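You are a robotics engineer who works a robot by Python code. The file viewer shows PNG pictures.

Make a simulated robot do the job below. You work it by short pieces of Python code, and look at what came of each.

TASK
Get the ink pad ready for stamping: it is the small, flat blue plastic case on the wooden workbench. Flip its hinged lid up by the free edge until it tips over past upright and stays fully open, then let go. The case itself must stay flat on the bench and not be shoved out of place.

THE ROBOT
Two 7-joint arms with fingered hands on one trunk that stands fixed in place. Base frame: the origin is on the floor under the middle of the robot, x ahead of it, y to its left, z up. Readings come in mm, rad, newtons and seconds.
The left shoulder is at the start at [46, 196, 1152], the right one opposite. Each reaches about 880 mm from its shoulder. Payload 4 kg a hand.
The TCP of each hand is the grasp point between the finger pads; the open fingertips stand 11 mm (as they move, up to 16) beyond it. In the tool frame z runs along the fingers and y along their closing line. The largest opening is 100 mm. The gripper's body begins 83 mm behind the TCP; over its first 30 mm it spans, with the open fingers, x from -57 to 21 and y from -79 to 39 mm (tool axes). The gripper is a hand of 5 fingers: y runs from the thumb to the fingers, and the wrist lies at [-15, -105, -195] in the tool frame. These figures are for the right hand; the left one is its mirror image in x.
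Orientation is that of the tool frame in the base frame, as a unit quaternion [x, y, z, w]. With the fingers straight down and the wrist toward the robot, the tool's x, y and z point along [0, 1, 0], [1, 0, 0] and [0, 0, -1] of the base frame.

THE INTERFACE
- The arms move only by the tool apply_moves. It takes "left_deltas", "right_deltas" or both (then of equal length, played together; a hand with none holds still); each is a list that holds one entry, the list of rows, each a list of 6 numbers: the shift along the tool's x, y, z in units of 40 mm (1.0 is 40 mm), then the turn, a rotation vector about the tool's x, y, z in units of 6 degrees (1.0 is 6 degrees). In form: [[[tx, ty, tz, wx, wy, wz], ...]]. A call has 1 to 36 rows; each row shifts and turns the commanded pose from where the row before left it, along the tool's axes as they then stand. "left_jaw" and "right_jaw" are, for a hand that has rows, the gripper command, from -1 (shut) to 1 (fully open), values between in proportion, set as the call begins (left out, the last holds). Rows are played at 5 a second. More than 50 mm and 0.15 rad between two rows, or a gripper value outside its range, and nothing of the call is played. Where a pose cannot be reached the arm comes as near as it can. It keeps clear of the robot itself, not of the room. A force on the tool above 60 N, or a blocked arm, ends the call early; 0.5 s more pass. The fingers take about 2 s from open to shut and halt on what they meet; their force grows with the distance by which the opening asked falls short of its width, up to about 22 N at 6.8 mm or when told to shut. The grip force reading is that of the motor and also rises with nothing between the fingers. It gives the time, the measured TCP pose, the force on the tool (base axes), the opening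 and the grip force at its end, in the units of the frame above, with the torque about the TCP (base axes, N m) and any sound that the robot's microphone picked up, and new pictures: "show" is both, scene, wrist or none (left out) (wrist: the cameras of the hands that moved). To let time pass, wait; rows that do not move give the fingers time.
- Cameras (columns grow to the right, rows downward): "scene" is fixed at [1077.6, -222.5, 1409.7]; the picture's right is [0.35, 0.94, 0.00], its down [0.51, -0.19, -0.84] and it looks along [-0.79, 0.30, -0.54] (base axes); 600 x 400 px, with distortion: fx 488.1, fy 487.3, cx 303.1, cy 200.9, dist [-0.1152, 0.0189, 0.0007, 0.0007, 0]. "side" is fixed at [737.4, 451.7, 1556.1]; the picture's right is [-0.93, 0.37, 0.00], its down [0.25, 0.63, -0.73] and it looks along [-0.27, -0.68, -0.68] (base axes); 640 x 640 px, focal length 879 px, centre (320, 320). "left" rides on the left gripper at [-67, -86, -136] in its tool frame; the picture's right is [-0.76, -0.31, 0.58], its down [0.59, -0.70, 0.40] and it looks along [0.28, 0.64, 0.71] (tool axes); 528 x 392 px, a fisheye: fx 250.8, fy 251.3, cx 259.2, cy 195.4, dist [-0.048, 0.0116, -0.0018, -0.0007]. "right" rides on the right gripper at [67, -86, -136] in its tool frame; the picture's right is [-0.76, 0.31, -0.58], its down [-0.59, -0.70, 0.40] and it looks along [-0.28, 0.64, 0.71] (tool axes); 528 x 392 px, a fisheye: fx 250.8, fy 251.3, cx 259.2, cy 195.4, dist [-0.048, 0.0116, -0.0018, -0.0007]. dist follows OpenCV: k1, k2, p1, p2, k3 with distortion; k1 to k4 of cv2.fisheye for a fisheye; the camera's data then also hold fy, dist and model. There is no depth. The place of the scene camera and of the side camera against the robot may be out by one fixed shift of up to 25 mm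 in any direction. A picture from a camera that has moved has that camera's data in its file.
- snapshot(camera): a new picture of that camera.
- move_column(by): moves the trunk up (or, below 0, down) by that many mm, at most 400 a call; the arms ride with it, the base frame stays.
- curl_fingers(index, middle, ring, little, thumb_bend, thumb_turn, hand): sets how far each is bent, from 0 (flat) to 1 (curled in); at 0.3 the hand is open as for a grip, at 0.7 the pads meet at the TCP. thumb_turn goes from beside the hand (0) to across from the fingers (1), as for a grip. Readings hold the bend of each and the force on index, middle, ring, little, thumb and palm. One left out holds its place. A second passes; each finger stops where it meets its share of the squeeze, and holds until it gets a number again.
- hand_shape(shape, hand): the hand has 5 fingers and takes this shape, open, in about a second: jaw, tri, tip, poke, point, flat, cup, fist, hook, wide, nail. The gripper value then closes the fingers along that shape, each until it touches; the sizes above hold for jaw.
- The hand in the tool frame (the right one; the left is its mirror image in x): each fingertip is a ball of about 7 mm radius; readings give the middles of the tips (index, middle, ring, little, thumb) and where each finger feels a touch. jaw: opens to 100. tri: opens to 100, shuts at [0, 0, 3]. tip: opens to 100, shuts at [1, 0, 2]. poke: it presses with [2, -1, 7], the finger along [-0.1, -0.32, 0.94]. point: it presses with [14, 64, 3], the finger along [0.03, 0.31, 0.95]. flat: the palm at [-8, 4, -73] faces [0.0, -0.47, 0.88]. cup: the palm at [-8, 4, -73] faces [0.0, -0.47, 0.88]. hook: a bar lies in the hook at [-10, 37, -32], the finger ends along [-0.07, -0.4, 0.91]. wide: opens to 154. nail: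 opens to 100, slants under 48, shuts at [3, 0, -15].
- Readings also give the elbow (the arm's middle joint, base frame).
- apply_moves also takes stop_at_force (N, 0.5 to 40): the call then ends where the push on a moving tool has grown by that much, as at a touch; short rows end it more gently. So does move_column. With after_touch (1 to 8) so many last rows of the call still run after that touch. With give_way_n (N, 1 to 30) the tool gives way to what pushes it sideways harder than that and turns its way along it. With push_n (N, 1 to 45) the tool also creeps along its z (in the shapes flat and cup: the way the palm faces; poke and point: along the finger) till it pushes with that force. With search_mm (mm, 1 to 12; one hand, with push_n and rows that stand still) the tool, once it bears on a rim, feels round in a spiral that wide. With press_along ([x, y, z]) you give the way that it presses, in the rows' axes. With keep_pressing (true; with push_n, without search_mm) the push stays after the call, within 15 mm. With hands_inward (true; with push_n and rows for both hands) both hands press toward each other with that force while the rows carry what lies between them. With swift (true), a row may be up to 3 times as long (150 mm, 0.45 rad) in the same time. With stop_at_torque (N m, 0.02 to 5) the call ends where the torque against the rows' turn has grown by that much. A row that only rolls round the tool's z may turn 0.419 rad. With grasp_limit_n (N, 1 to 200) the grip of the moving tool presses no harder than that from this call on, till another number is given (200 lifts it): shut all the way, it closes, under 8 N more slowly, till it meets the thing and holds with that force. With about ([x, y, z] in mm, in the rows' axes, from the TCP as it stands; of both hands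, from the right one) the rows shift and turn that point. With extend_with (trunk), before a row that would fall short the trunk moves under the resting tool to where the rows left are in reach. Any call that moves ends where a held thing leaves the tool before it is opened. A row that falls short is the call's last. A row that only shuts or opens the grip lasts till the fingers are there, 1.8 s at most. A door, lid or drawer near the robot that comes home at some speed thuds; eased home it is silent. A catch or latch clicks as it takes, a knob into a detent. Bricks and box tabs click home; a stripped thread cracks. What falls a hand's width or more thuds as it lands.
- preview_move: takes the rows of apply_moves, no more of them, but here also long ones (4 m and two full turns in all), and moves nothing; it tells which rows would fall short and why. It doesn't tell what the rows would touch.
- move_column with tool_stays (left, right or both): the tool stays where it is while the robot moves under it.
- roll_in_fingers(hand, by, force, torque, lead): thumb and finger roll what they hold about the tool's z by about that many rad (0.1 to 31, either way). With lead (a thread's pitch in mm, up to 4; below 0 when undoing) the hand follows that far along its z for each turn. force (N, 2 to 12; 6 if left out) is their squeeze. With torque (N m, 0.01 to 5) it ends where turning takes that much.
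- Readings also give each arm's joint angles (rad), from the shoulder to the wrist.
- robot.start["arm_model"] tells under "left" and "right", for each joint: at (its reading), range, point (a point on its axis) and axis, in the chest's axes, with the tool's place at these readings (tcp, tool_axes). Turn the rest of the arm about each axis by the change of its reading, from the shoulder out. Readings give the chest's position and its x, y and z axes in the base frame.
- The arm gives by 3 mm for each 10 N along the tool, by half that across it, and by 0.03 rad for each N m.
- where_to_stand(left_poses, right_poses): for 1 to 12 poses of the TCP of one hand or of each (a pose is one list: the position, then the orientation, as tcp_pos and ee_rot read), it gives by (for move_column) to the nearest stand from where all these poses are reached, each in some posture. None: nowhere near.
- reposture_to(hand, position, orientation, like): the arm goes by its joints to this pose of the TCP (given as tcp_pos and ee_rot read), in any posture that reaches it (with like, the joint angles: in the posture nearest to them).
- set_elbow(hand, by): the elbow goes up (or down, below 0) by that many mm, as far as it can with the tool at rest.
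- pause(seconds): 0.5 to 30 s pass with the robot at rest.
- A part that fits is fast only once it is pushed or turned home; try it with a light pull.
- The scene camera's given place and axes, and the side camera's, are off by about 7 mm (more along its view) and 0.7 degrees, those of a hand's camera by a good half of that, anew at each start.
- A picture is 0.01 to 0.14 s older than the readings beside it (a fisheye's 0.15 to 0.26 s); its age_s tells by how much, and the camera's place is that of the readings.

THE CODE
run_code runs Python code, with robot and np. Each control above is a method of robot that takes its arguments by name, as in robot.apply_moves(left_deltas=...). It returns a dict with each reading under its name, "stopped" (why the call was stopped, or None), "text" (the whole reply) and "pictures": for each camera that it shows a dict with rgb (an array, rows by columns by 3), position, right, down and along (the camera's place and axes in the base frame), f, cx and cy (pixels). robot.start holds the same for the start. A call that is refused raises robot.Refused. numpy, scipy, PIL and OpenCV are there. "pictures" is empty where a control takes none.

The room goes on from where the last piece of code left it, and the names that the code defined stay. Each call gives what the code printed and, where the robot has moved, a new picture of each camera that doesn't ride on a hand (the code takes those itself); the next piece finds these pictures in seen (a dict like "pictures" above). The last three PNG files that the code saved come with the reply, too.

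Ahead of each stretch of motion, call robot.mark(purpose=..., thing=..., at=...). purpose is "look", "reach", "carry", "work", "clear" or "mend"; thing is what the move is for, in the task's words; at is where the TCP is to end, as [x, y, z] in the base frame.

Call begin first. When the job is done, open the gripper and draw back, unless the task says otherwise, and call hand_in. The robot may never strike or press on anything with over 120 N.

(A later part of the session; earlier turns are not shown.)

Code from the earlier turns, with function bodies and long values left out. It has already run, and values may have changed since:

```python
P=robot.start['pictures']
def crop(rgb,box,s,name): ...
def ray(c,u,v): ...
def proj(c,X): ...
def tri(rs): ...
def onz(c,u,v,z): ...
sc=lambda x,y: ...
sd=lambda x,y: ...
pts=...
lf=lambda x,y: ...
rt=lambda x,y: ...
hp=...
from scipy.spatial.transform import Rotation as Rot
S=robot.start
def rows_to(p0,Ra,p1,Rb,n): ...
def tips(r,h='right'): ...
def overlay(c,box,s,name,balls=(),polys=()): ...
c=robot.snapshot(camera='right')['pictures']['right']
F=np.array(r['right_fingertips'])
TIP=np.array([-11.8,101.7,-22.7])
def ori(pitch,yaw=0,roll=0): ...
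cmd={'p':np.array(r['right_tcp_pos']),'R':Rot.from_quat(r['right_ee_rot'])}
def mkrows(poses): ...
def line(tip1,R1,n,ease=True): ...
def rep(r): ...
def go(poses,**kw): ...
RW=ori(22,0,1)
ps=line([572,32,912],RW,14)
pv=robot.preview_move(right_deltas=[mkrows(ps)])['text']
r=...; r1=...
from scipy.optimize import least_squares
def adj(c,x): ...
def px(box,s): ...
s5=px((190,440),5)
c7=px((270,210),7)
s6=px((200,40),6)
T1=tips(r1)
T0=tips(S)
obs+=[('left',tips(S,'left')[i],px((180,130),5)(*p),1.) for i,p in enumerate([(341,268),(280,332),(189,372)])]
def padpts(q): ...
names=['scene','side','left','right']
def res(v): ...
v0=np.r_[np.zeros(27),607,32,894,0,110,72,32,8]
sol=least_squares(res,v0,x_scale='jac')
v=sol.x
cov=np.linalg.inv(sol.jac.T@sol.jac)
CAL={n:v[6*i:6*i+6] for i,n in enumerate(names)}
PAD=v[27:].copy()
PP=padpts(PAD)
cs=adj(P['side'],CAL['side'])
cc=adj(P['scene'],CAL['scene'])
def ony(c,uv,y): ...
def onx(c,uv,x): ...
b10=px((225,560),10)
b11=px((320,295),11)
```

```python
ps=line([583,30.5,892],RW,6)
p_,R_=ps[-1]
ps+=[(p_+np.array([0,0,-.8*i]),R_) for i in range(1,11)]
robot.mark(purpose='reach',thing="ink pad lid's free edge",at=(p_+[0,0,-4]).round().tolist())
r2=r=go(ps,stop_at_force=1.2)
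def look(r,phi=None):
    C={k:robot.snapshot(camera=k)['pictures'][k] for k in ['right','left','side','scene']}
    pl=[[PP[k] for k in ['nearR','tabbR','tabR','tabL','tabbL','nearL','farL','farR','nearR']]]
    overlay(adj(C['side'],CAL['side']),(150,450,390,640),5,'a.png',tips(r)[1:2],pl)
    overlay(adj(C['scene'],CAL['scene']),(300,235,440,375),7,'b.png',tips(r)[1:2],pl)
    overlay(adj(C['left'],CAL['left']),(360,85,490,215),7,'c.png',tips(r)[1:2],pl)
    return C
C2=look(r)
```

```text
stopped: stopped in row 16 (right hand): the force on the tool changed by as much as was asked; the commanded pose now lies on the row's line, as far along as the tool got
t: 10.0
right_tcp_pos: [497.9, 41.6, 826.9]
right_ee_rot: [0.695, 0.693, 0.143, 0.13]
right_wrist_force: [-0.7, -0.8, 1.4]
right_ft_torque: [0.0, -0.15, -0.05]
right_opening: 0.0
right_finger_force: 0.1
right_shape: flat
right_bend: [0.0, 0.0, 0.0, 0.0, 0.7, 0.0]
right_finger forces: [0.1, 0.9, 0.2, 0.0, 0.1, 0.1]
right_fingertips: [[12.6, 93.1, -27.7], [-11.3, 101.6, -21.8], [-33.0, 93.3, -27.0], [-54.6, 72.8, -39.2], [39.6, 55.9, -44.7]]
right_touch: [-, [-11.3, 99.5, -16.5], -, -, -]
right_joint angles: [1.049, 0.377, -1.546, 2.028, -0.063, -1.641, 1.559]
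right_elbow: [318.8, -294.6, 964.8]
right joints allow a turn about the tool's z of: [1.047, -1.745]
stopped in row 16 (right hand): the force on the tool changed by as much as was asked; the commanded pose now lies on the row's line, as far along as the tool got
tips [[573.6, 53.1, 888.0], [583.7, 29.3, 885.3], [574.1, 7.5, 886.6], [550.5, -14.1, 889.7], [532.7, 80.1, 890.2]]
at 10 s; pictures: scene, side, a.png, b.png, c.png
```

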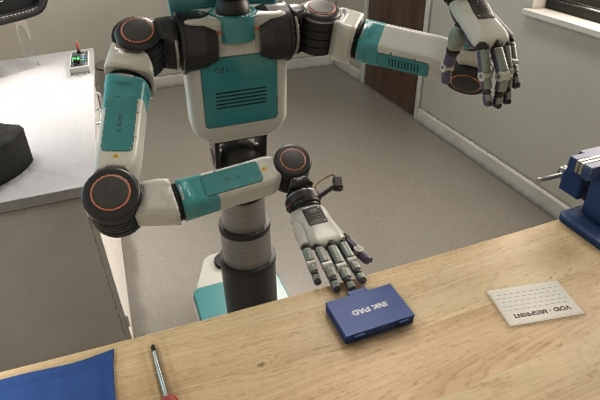

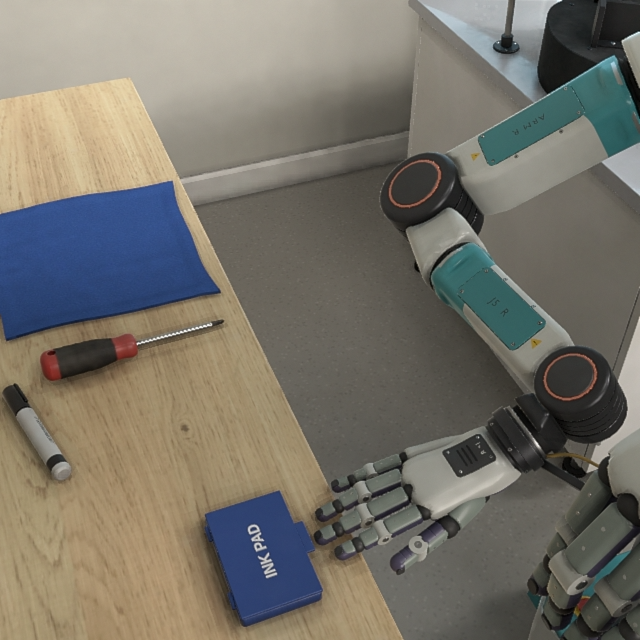

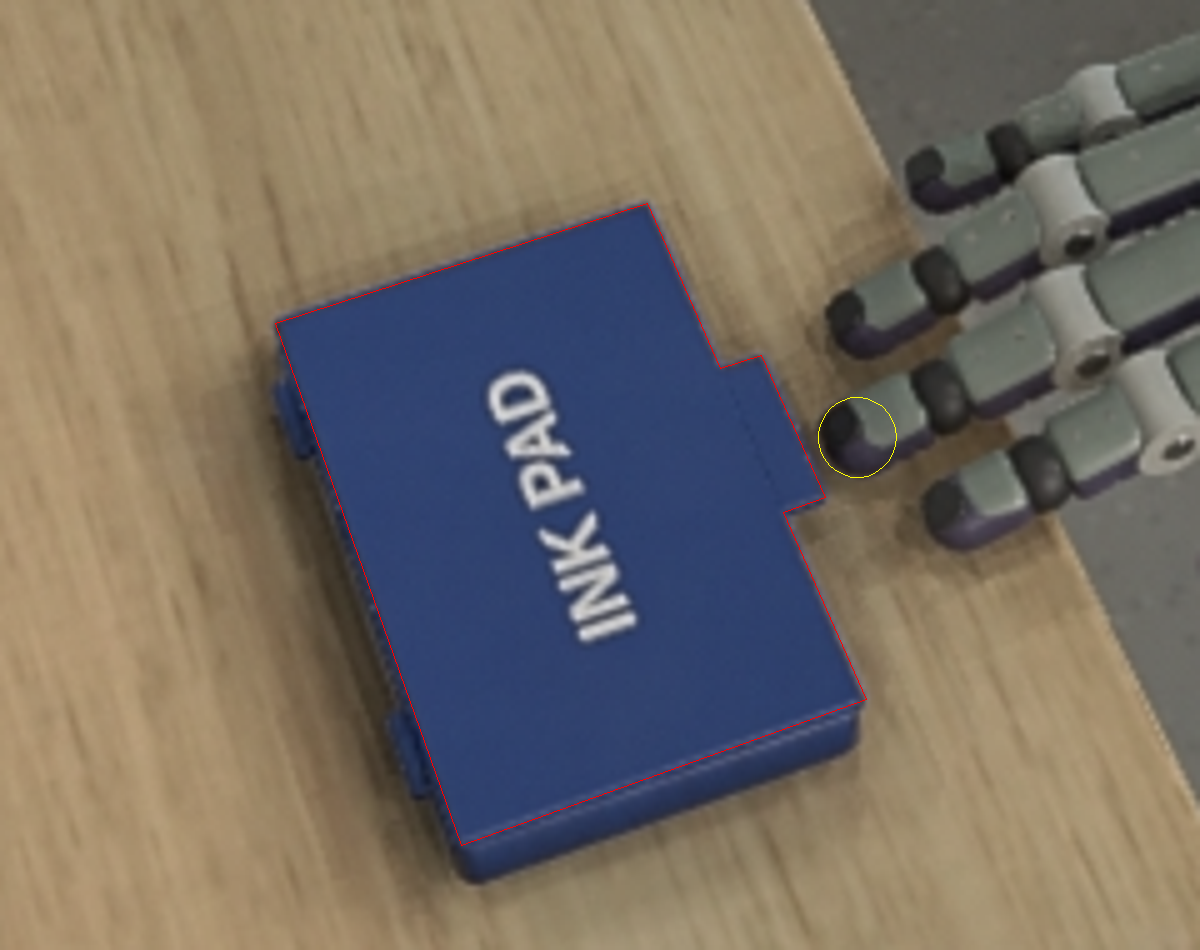

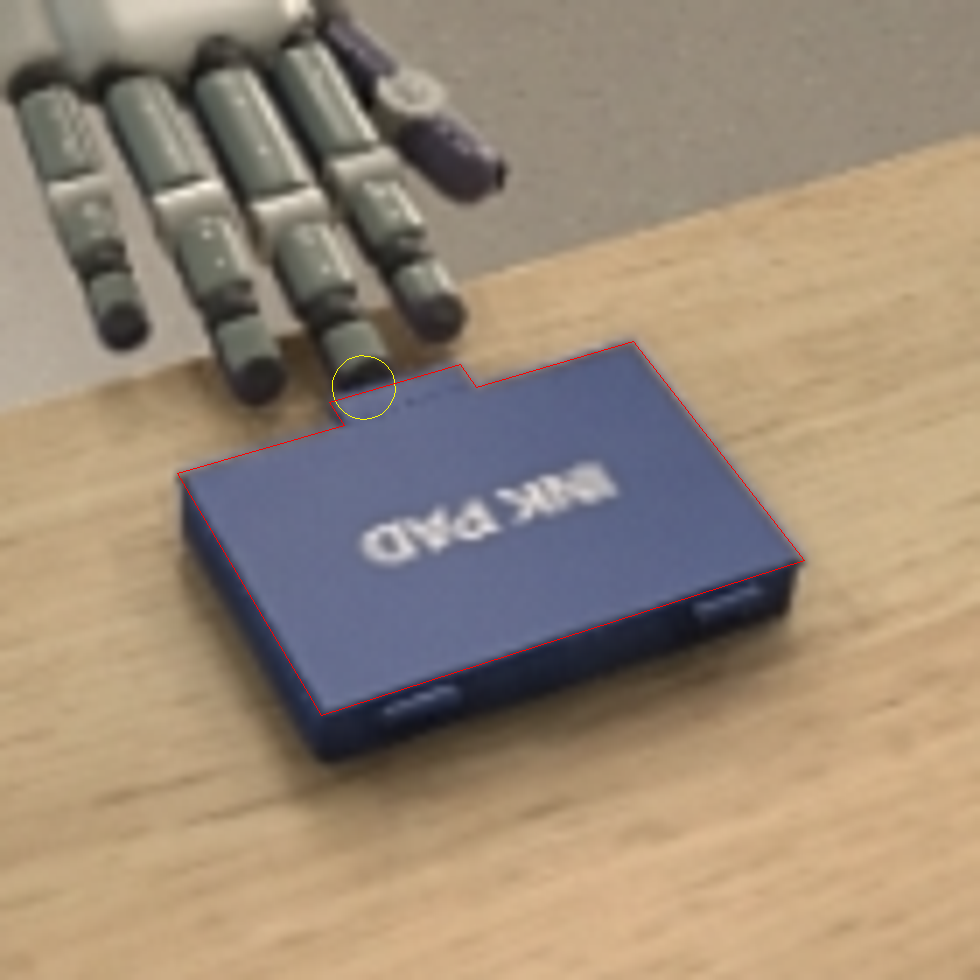

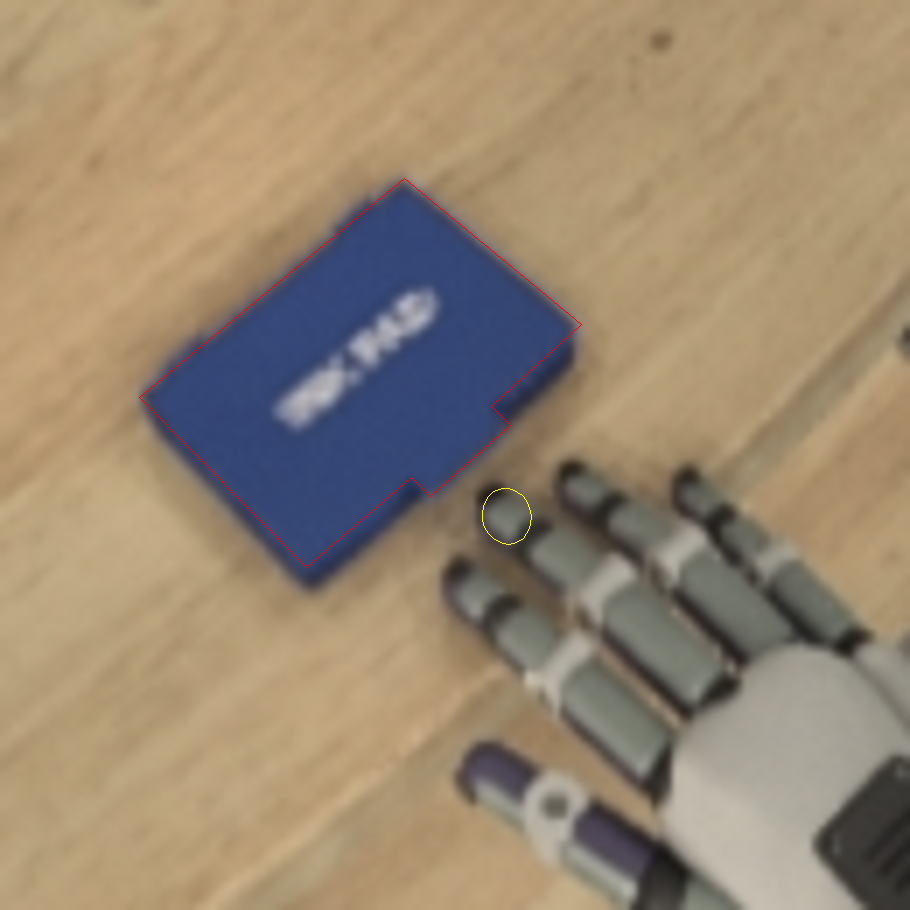

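```python
cmd['R']=RW;cmd['p']=np.array([p_[0],p_[1],r2['right_tcp_pos'][2]])
print(cmd['p'],cmd['p']+RW.apply(TIP),np.array(r2['right_tcp_pos'])+Rot.from_quat(r2['right_ee_rot']).apply(TIP))
b=cmd['p'].copy()
ps=[(b+np.array(d),RW) for d in [(1,.1,.6),(3.5,.3,.6),(6.5,.6,.5),(9,.8,.5),(10.7,1,.5),(11.7,1,.5)]]
robot.mark(purpose='reach',thing="ink pad lid's free edge",at=ps[-1][0].round().tolist())
r3=r=go(ps)
print(np.array(r['right_tcp_pos'])+Rot.from_quat(r['right_ee_rot']).apply(TIP))
C3=look(r)
```

```text
[497.20897166  43.33041777 826.9       ] [583.          30.5        885.82961765] [583.43701984  28.76223083 886.19612062]
stopped: None
t: 11.6
right_tcp_pos: [509.4, 42.8, 827.3]
right_ee_rot: [0.695, 0.693, 0.142, 0.13]
right_wrist_force: [-1.1, 1.9, -0.6]
right_ft_torque: [0.0, 0.02, 0.02]
right_opening: 0.0
right_finger_force: 0.0
right_shape: flat
right_bend: [0.0, 0.0, 0.0, 0.0, 0.7, 0.0]
right_finger forces: [0.0, 0.1, 0.3, 0.0, 0.0, 0.0]
right_fingertips: [[12.6, 93.1, -27.7], [-11.0, 103.3, -23.1], [-33.0, 93.3, -27.0], [-54.6, 72.8, -39.2], [39.6, 55.9, -44.7]]
right_joint angles: [1.056, 0.372, -1.531, 1.995, -0.047, -1.613, 1.546]
right_elbow: [318.8, -289.7, 966.8]
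right joints allow a turn about the tool's z of: [1.222, -1.745]
tips [[585.2, 54.4, 888.3], [596.3, 30.8, 887.5], [585.6, 8.8, 886.9], [562.0, -12.9, 890.1], [544.3, 81.3, 890.5]]
[595.01600319  30.02206654 886.4949695 ]
at 12 s; pictures: scene, side, a.png, b.png, c.png
```

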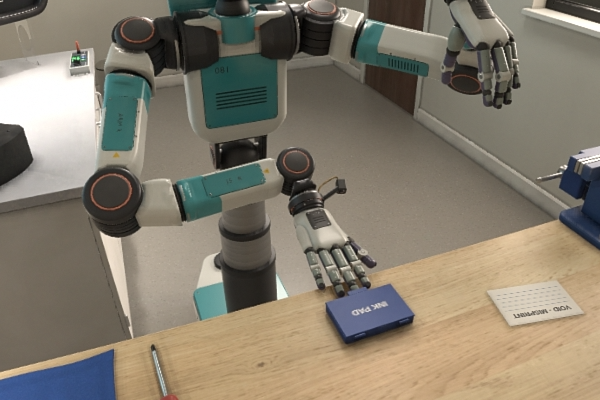

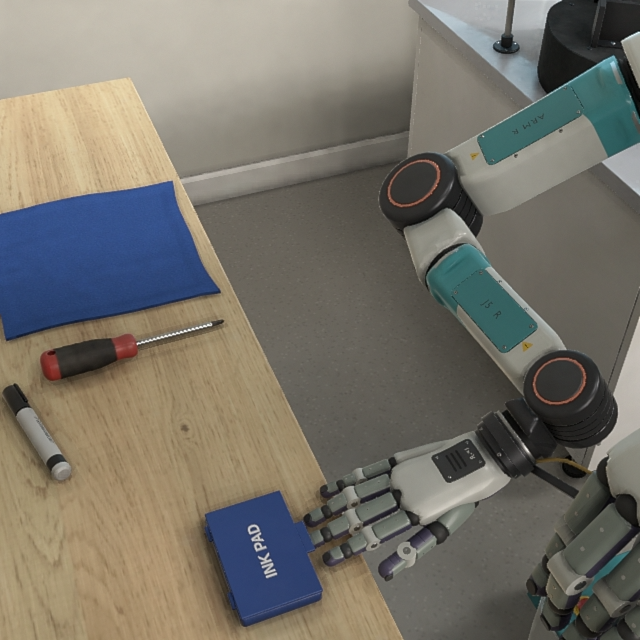

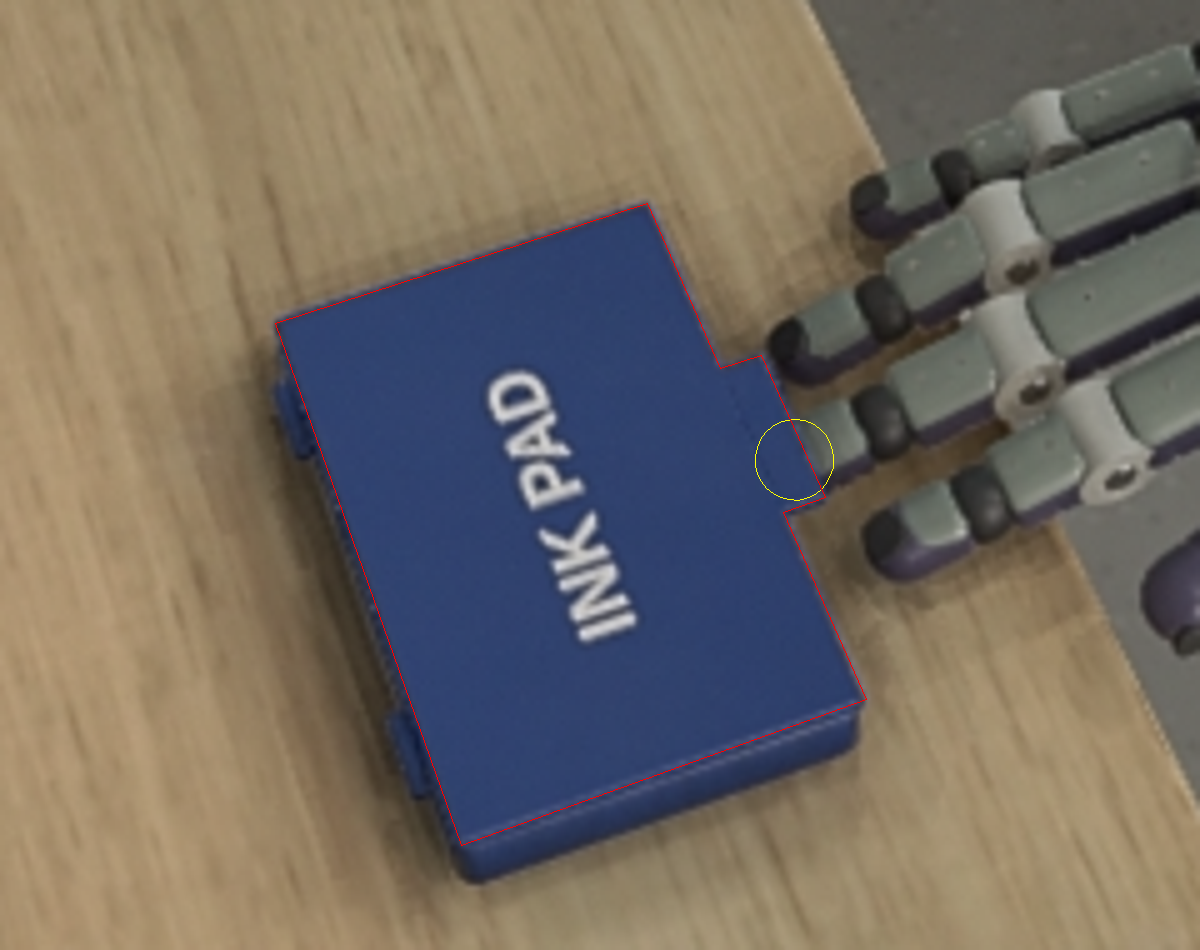

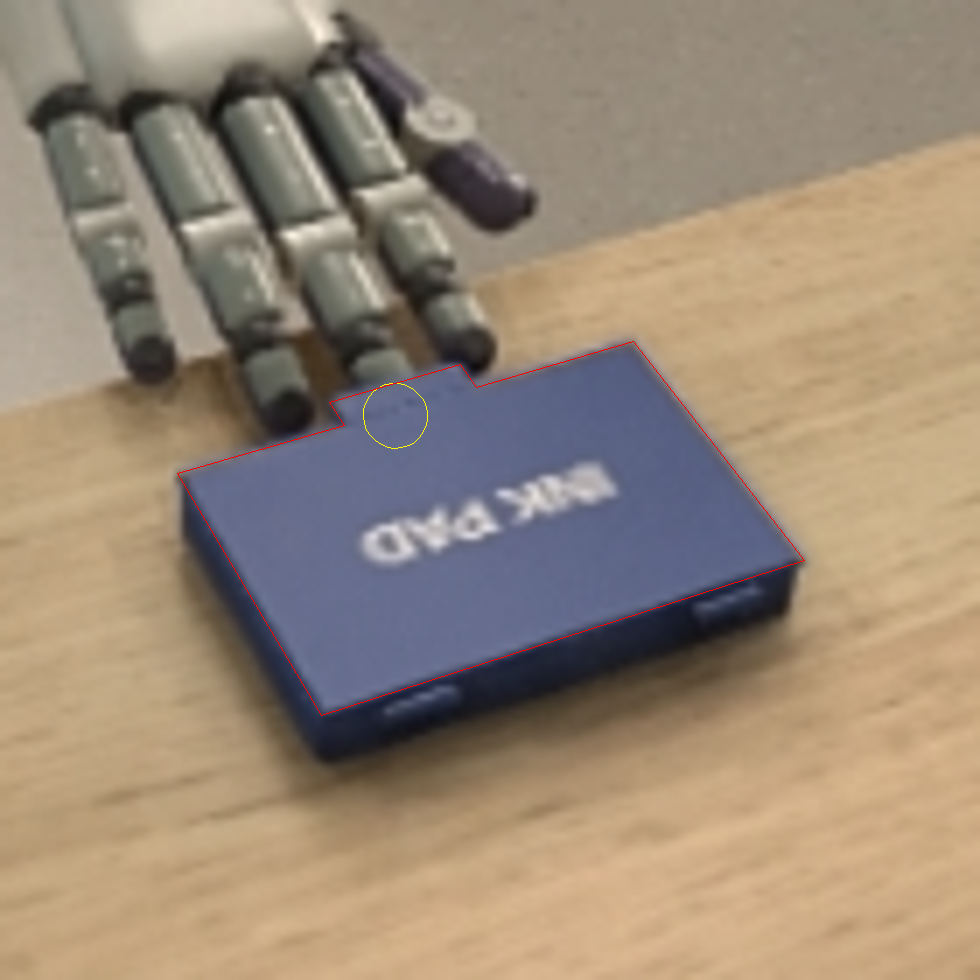

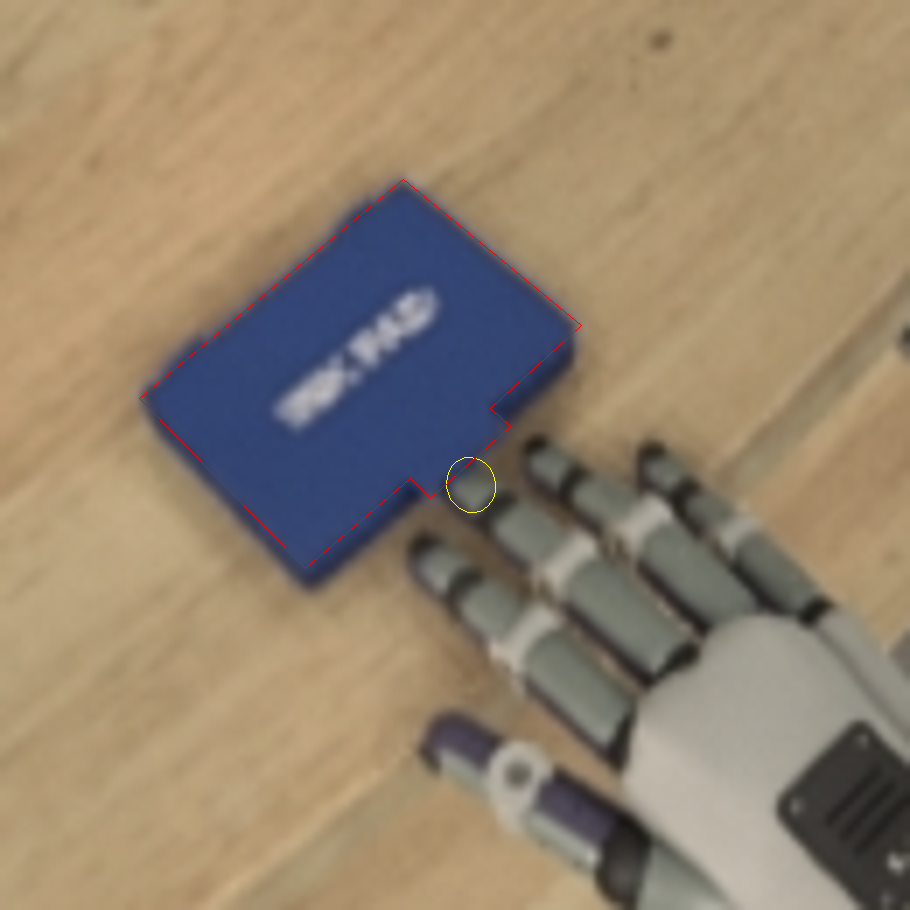

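```python
b=cmd['p'].copy()
ps=[(b+np.array(d),RW) for d in [(.2,0,1.2),(.4,0,3.2),(.5,0,6),(.6,0,9.5),(.8,0,13.5),(1.4,0,17.5),(2.3,0,21)]]
robot.mark(purpose='work',thing="ink pad lid",at=ps[-1][0].round().tolist())
r4=r=go(ps)
print(np.array(r['right_tcp_pos'])+Rot.from_quat(r['right_ee_rot']).apply(TIP))
C4=look(r)
```

```text
stopped: None
t: 13.3
right_tcp_pos: [511.0, 42.9, 847.2]
right_ee_rot: [0.695, 0.694, 0.142, 0.128]
right_wrist_force: [0.0, 1.1, -0.6]
right_ft_torque: [0.01, -0.02, -0.03]
right_opening: 0.0
right_finger_force: 0.0
right_shape: flat
right_bend: [0.0, 0.0, 0.01, 0.0, 0.7, 0.0]
right_finger forces: [0.0, 0.1, 0.1, 0.0, 0.0, 0.0]
right_fingertips: [[12.6, 93.1, -27.7], [-11.0, 103.3, -23.1], [-32.6, 92.3, -25.7], [-54.6, 72.8, -39.2], [39.6, 55.9, -44.7]]
right_joint angles: [1.077, 0.372, -1.494, 2.023, -0.01, -1.641, 1.515]
right_elbow: [325.5, -291.1, 972.8]
right joints allow a turn about the tool's z of: [0.524, -1.571]
tips [[586.9, 54.5, 908.0], [598.2, 30.9, 907.1], [587.0, 9.3, 905.0], [563.9, -12.8, 909.7], [546.0, 81.3, 910.4]]
[596.81988236  30.14249972 906.10342925]
at 13 s; pictures: scene, side, a.png, b.png, c.png
```

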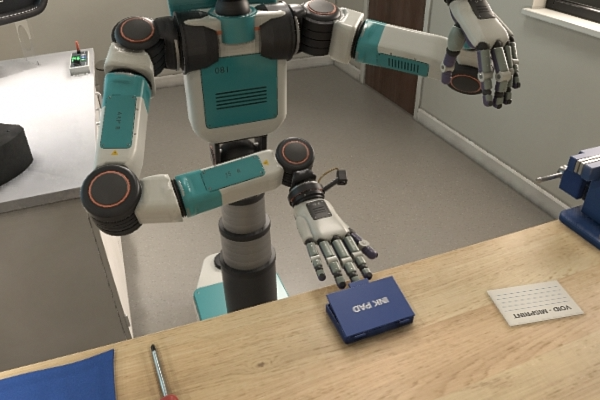

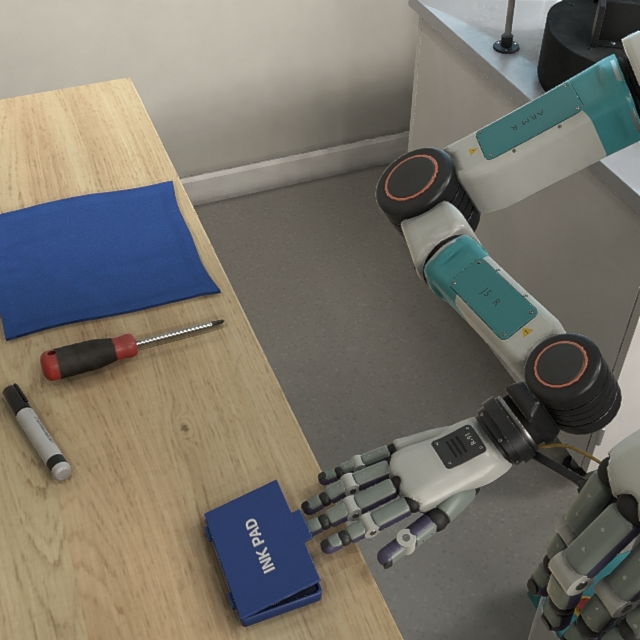

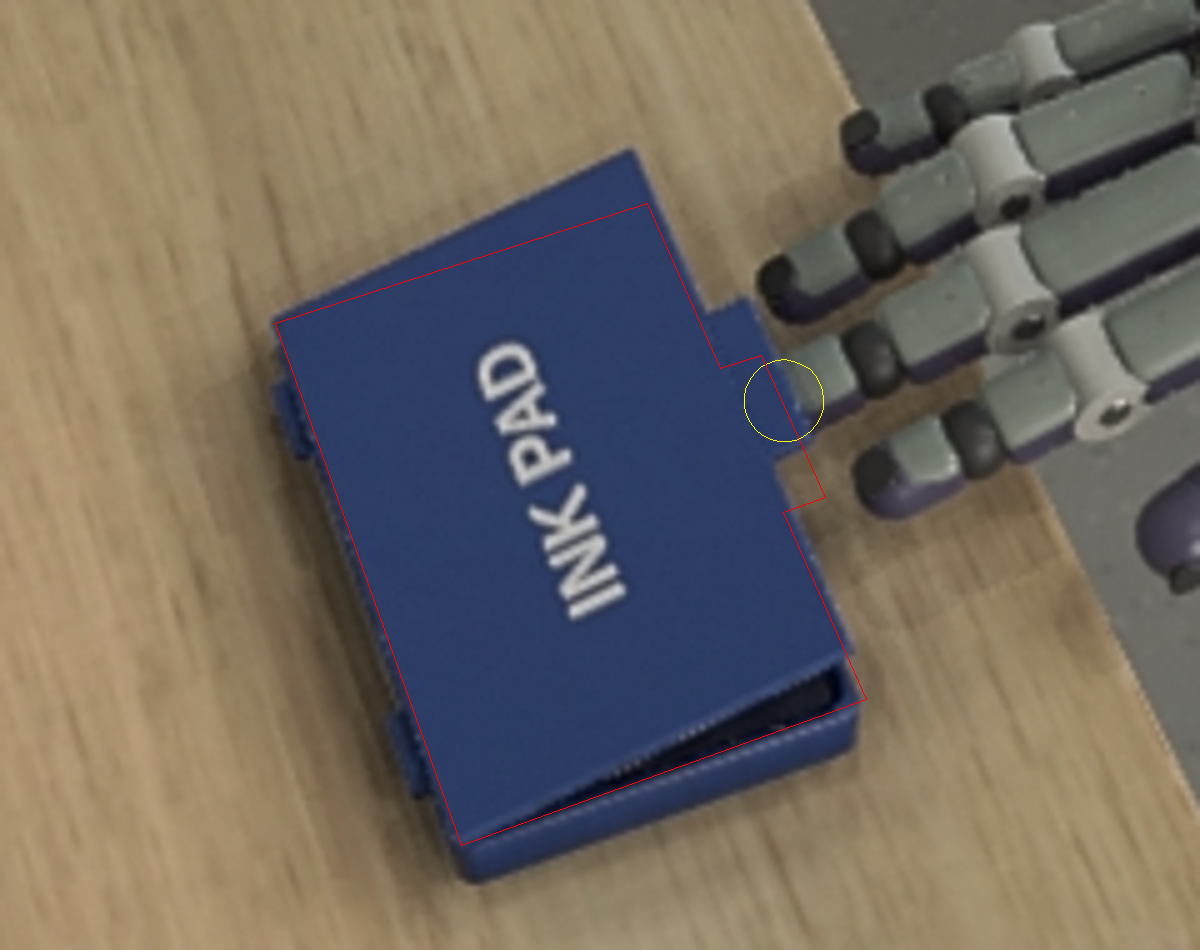

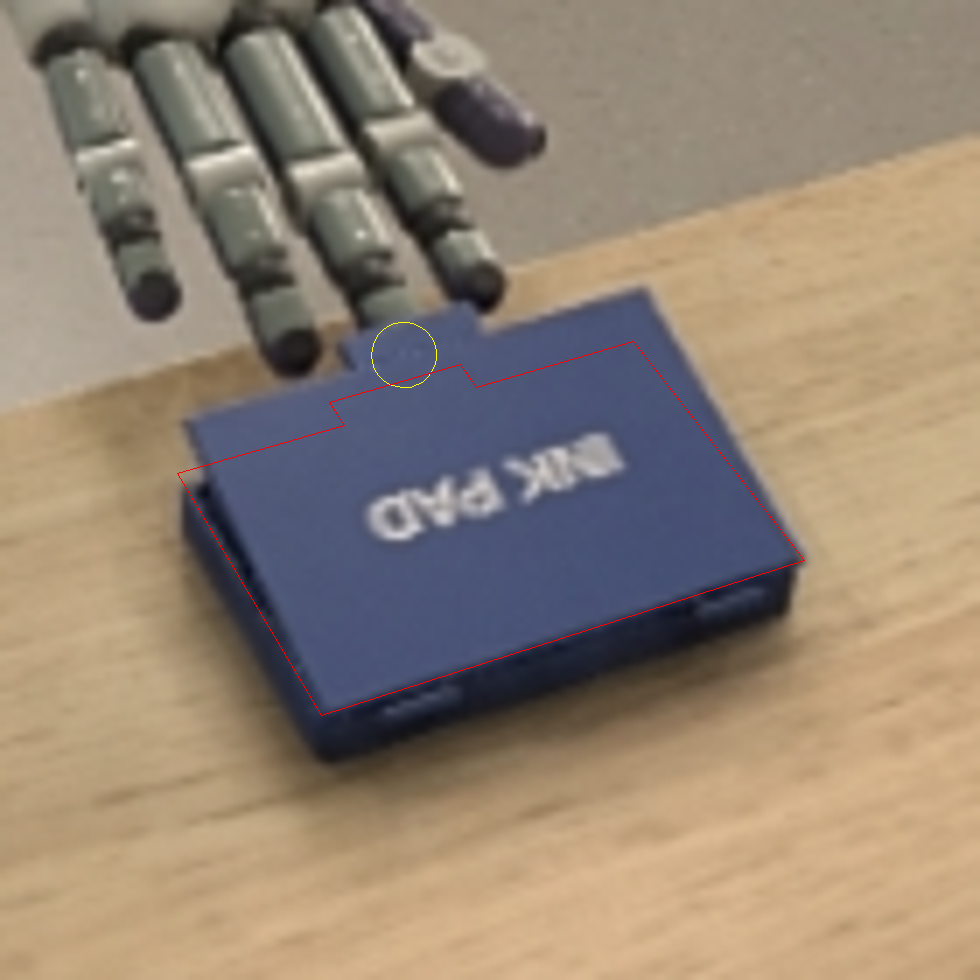

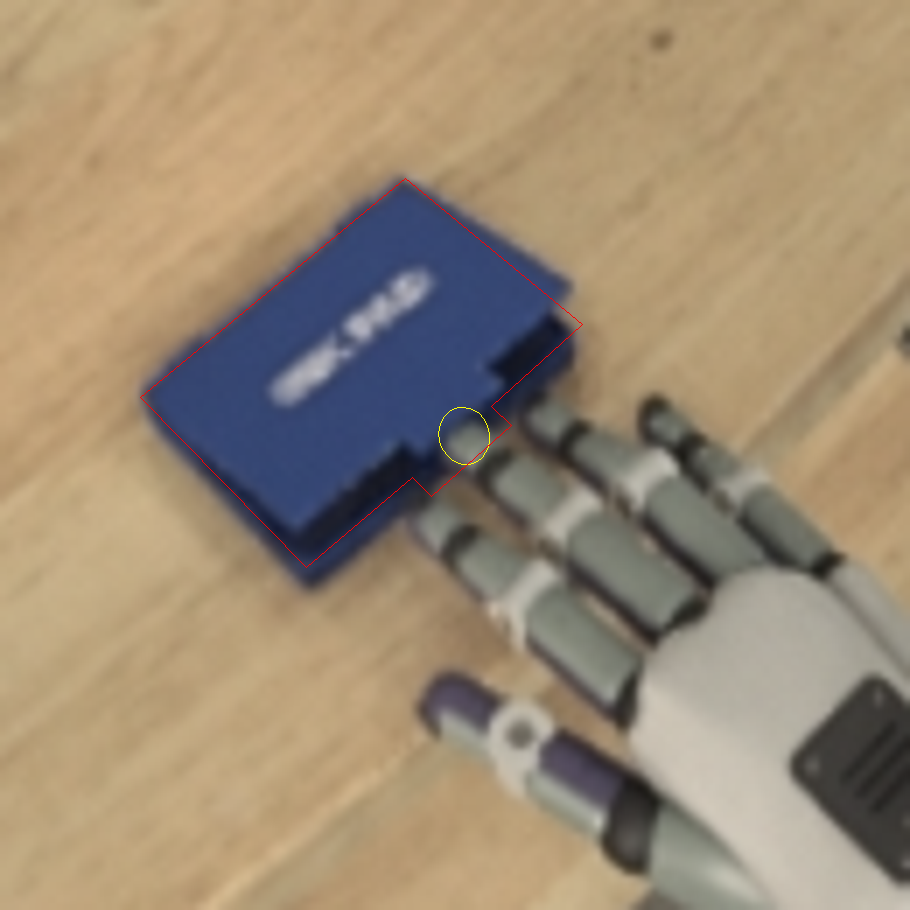

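```python
H=np.array([678.,30.6,894.])
def ball(phi,rr,s=7.3):
    a=np.radians(phi);return H+rr*np.array([-np.cos(a),0,np.sin(a)])-s*np.array([np.sin(a),0,np.cos(a)])
t0=cmd['p']+RW.apply(TIP);print(t0,ball(14.5,82.2))
n=22;ps=[]
for i in range(1,n+1):
    s=i/n;e=.35*s+.65*(.5-.5*np.cos(np.pi*s));phi=14.5+(98-14.5)*e
    rr=np.interp(phi,[14.5,45,98],[82.2,74,72])
    t=ball(phi,rr);t[1]=t0[1];ps.append((t-RW.apply(TIP),RW))
pv=robot.preview_move(right_deltas=[mkrows(ps)])['text'];print(pv)
if pv.startswith('every'):
    robot.mark(purpose='work',thing="ink pad lid",at=ps[-1][0].round().tolist())
    r5=r=go(ps)
    def look(r):
        C={k:robot.snapshot(camera=k)['pictures'][k] for k in ['right','left','side','scene']}
        pl=[[PP[k] for k in ['nearR','tabbR','tabR','tabL','tabbL','nearL','farL','farR','nearR']]]
        overlay(adj(C['side'],CAL['side']),(90,410,380,640),4,'a.png',tips(r)[1:2],pl)
        overlay(adj(C['scene'],CAL['scene']),(300,235,470,400),6,'b.png',tips(r)[1:2],pl)
        overlay(adj(C['left'],CAL['left']),(340,65,490,215),6,'c.png',tips(r)[1:2],pl)
        return C
    C5=look(r)
```

```text
[597.          31.5        907.32961765] [596.59048993  30.6        907.51375856]
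every row is in reach
right fingertips at the last pose, as now bent (base frame): [[671.0, 54.0, 968.0], [682.0, 31.0, 967.0], [672.0, 9.0, 966.0], [648.0, -13.0, 970.0], [630.0, 82.0, 971.0]]
stopped: None
t: 18.1
right_tcp_pos: [594.9, 43.8, 907.2]
right_ee_rot: [0.696, 0.692, 0.141, 0.13]
right_wrist_force: [-0.3, 1.2, 0.1]
right_ft_torque: [-0.04, 0.02, 0.01]
right_opening: 0.0
right_finger_force: 0.1
right_shape: flat
right_bend: [0.0, 0.0, 0.01, 0.0, 0.7, 0.0]
right_finger forces: [0.0, 0.2, 0.0, 0.0, 0.0, 0.0]
right_fingertips: [[12.6, 93.1, -27.7], [-11.0, 103.3, -23.1], [-32.6, 92.3, -25.7], [-54.6, 72.8, -39.2], [39.6, 55.9, -44.7]]
right_joint angles: [1.216, 0.339, -1.374, 1.834, 0.166, -1.511, 1.389]
right_elbow: [350.8, -284.1, 1013.5]
right joints allow a turn about the tool's z of: [0.873, -4.014]
tips [[670.8, 55.2, 968.1], [681.9, 31.6, 967.3], [670.7, 10.1, 965.2], [647.5, -12.0, 970.0], [630.0, 82.3, 970.3]]
at 18 s; pictures: scene, side, a.png, b.png, c.png
```

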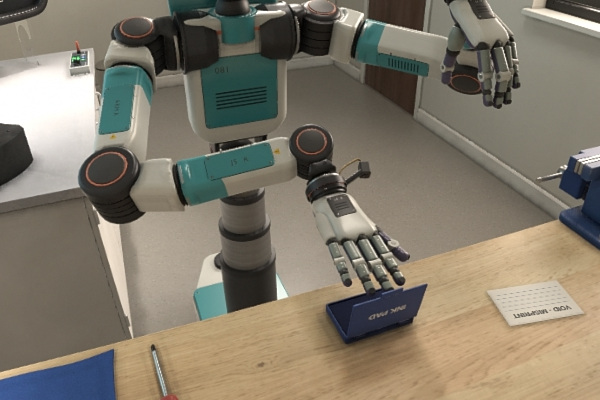

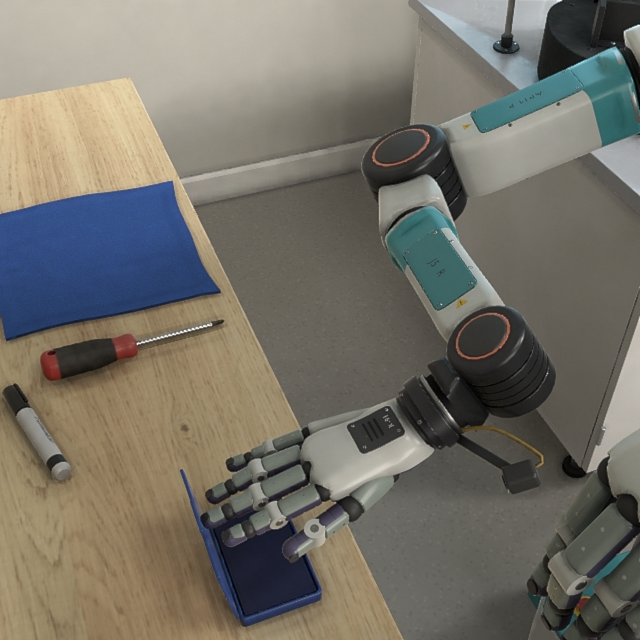

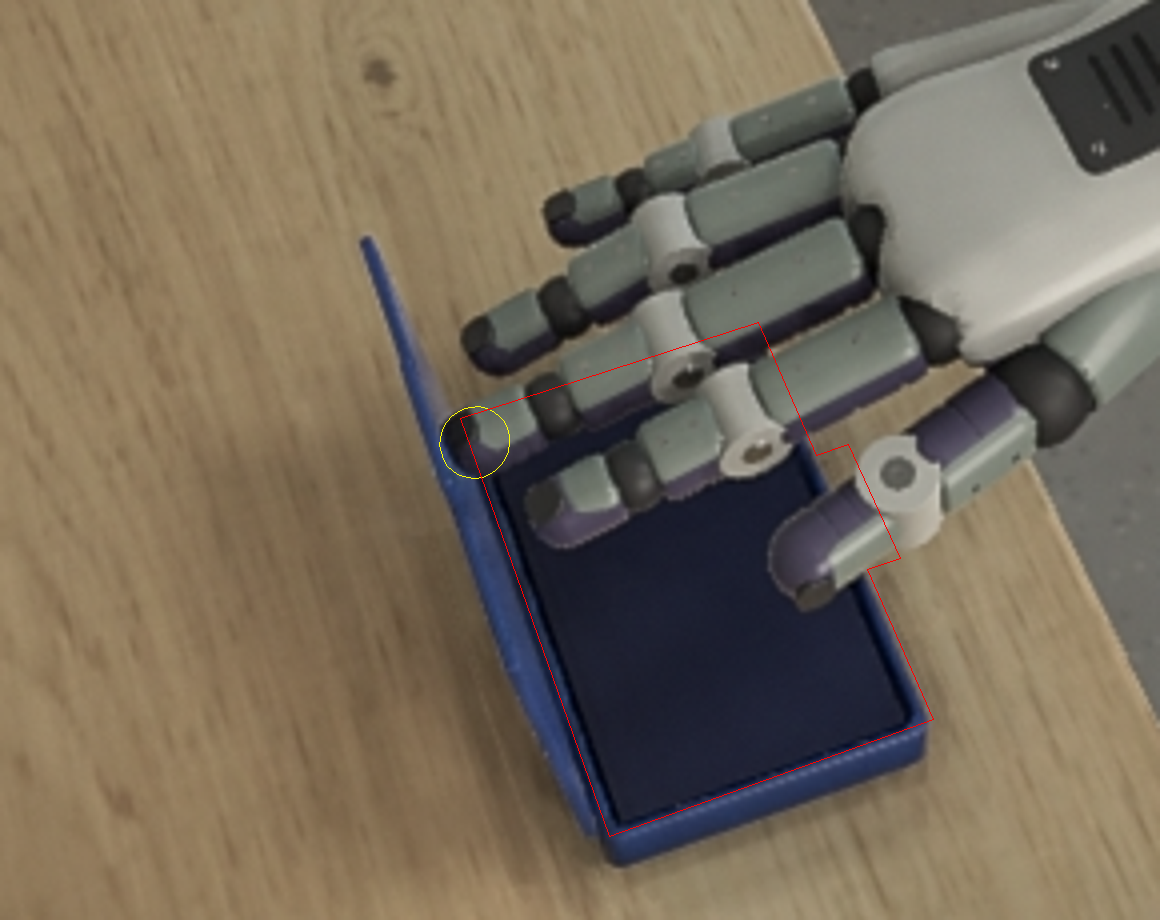

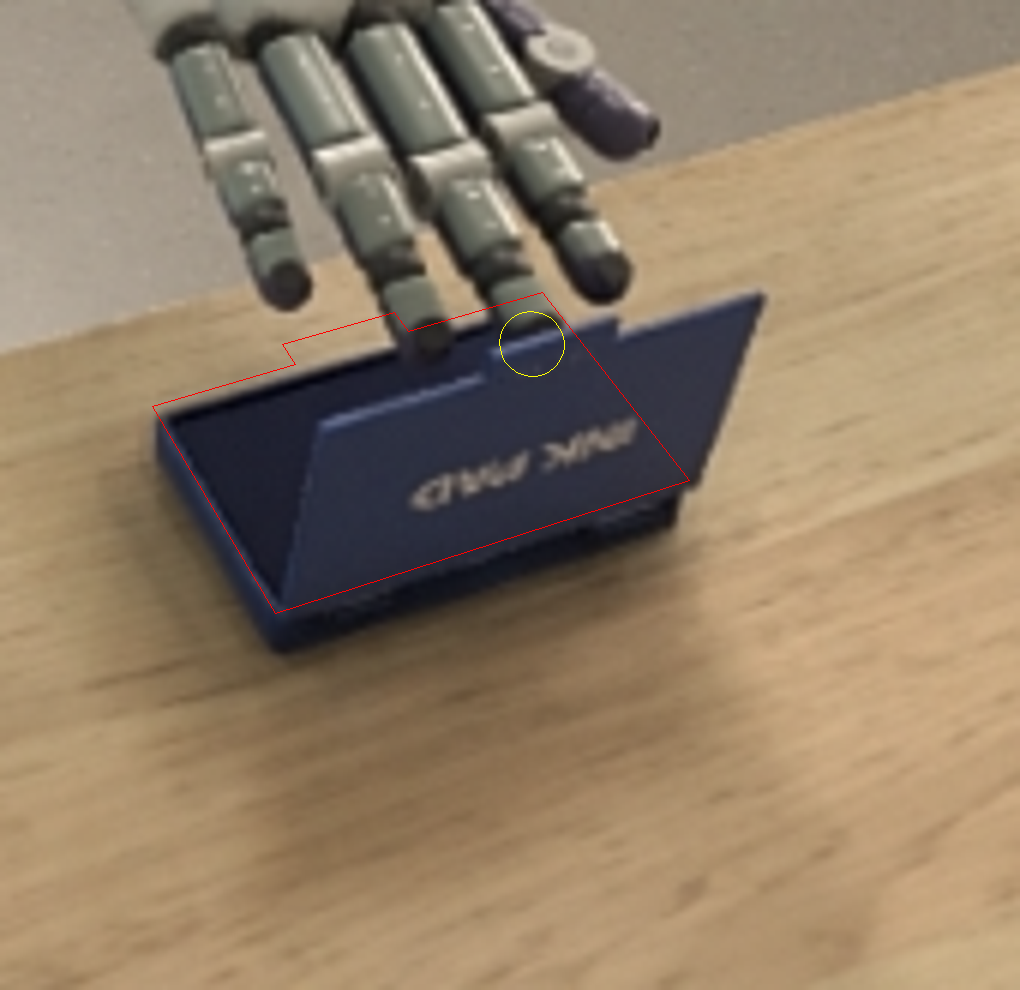

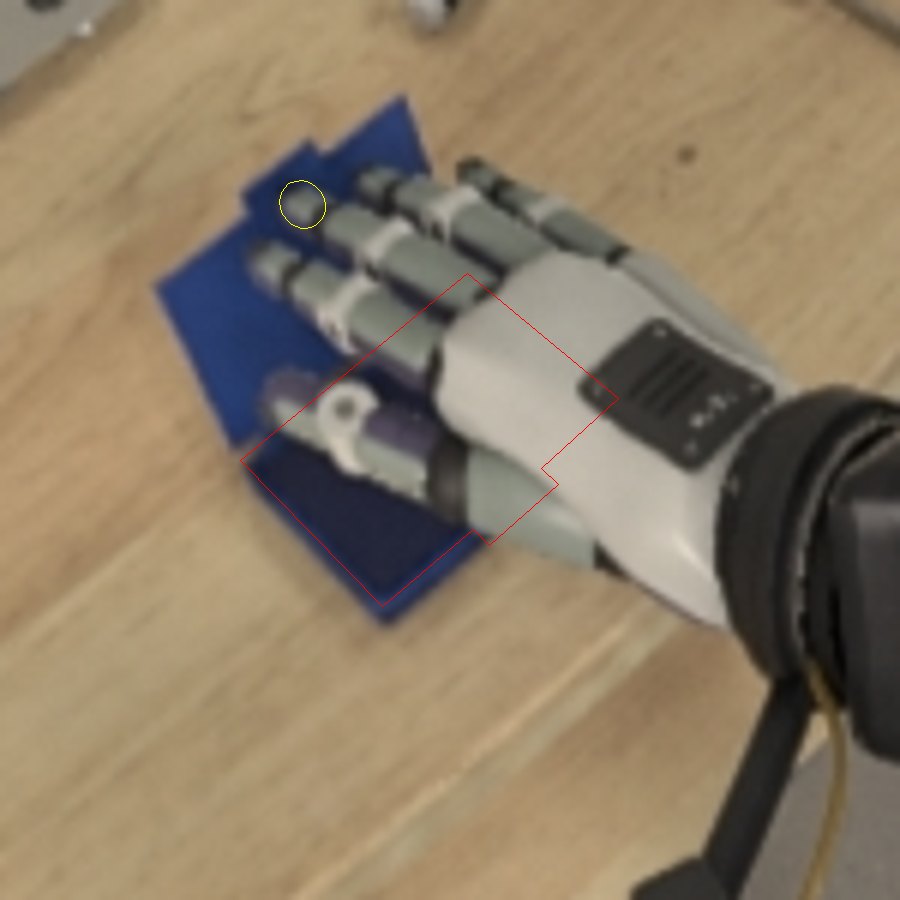

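```python
q4=px((90,410),4);q6=px((300,235),6);l6=px((340,65),6)
def lidang(ps_,pc_):
    X,e=tri([ray(cs,*ps_),ray(cc,*pc_)]);d=X-H;return X.round(1),round(float(np.degrees(np.arctan2(d[2],-d[0]))),1),round(float(np.hypot(d[0],d[2])),1)
print(lidang(q4(365,240),q6(322,428)))
def arc(a,b,n,r0=72,r1=72):
    ps=[]
    for i in range(1,n+1):
        s=i/n;e=.5*s+.5*(.5-.5*np.cos(np.pi*s));t=ball(a+(b-a)*e,r0+(r1-r0)*e);t[1]=t0[1];ps.append((t-RW.apply(TIP),RW))
    return ps
ps=arc(98,106,5)
robot.mark(purpose='work',thing="ink pad lid",at=ps[-1][0].round().tolist())
r6=r=go(ps);C6=look(r)
```

```text
(array([690.1, -23.3, 970.1]), 99.0, 77.0)
stopped: None
t: 19.4
right_tcp_pos: [605.4, 42.9, 905.1]
right_ee_rot: [0.696, 0.692, 0.141, 0.13]
right_wrist_force: [0.4, 0.5, -0.2]
right_ft_torque: [0.0, -0.03, -0.02]
right_opening: 0.0
right_finger_force: 0.1
right_shape: flat
right_bend: [0.0, 0.0, 0.01, 0.0, 0.7, 0.0]
right_finger forces: [0.1, 0.1, 0.1, 0.1, 0.0, 0.0]
right_fingertips: [[12.6, 93.1, -27.7], [-11.0, 103.3, -23.1], [-32.6, 92.3, -25.7], [-54.6, 72.8, -39.2], [39.6, 55.9, -44.7]]
right_joint angles: [1.218, 0.333, -1.367, 1.798, 0.168, -1.482, 1.377]
right_elbow: [349.2, -283.0, 1014.7]
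right joints allow a turn about the tool's z of: [1.745, -4.014]
tips [[681.3, 54.3, 966.0], [692.4, 30.7, 965.2], [681.2, 9.2, 963.1], [658.0, -12.9, 967.9], [640.5, 81.4, 968.2]]
at 19 s; pictures: scene, side, a.png, b.png, c.png
```

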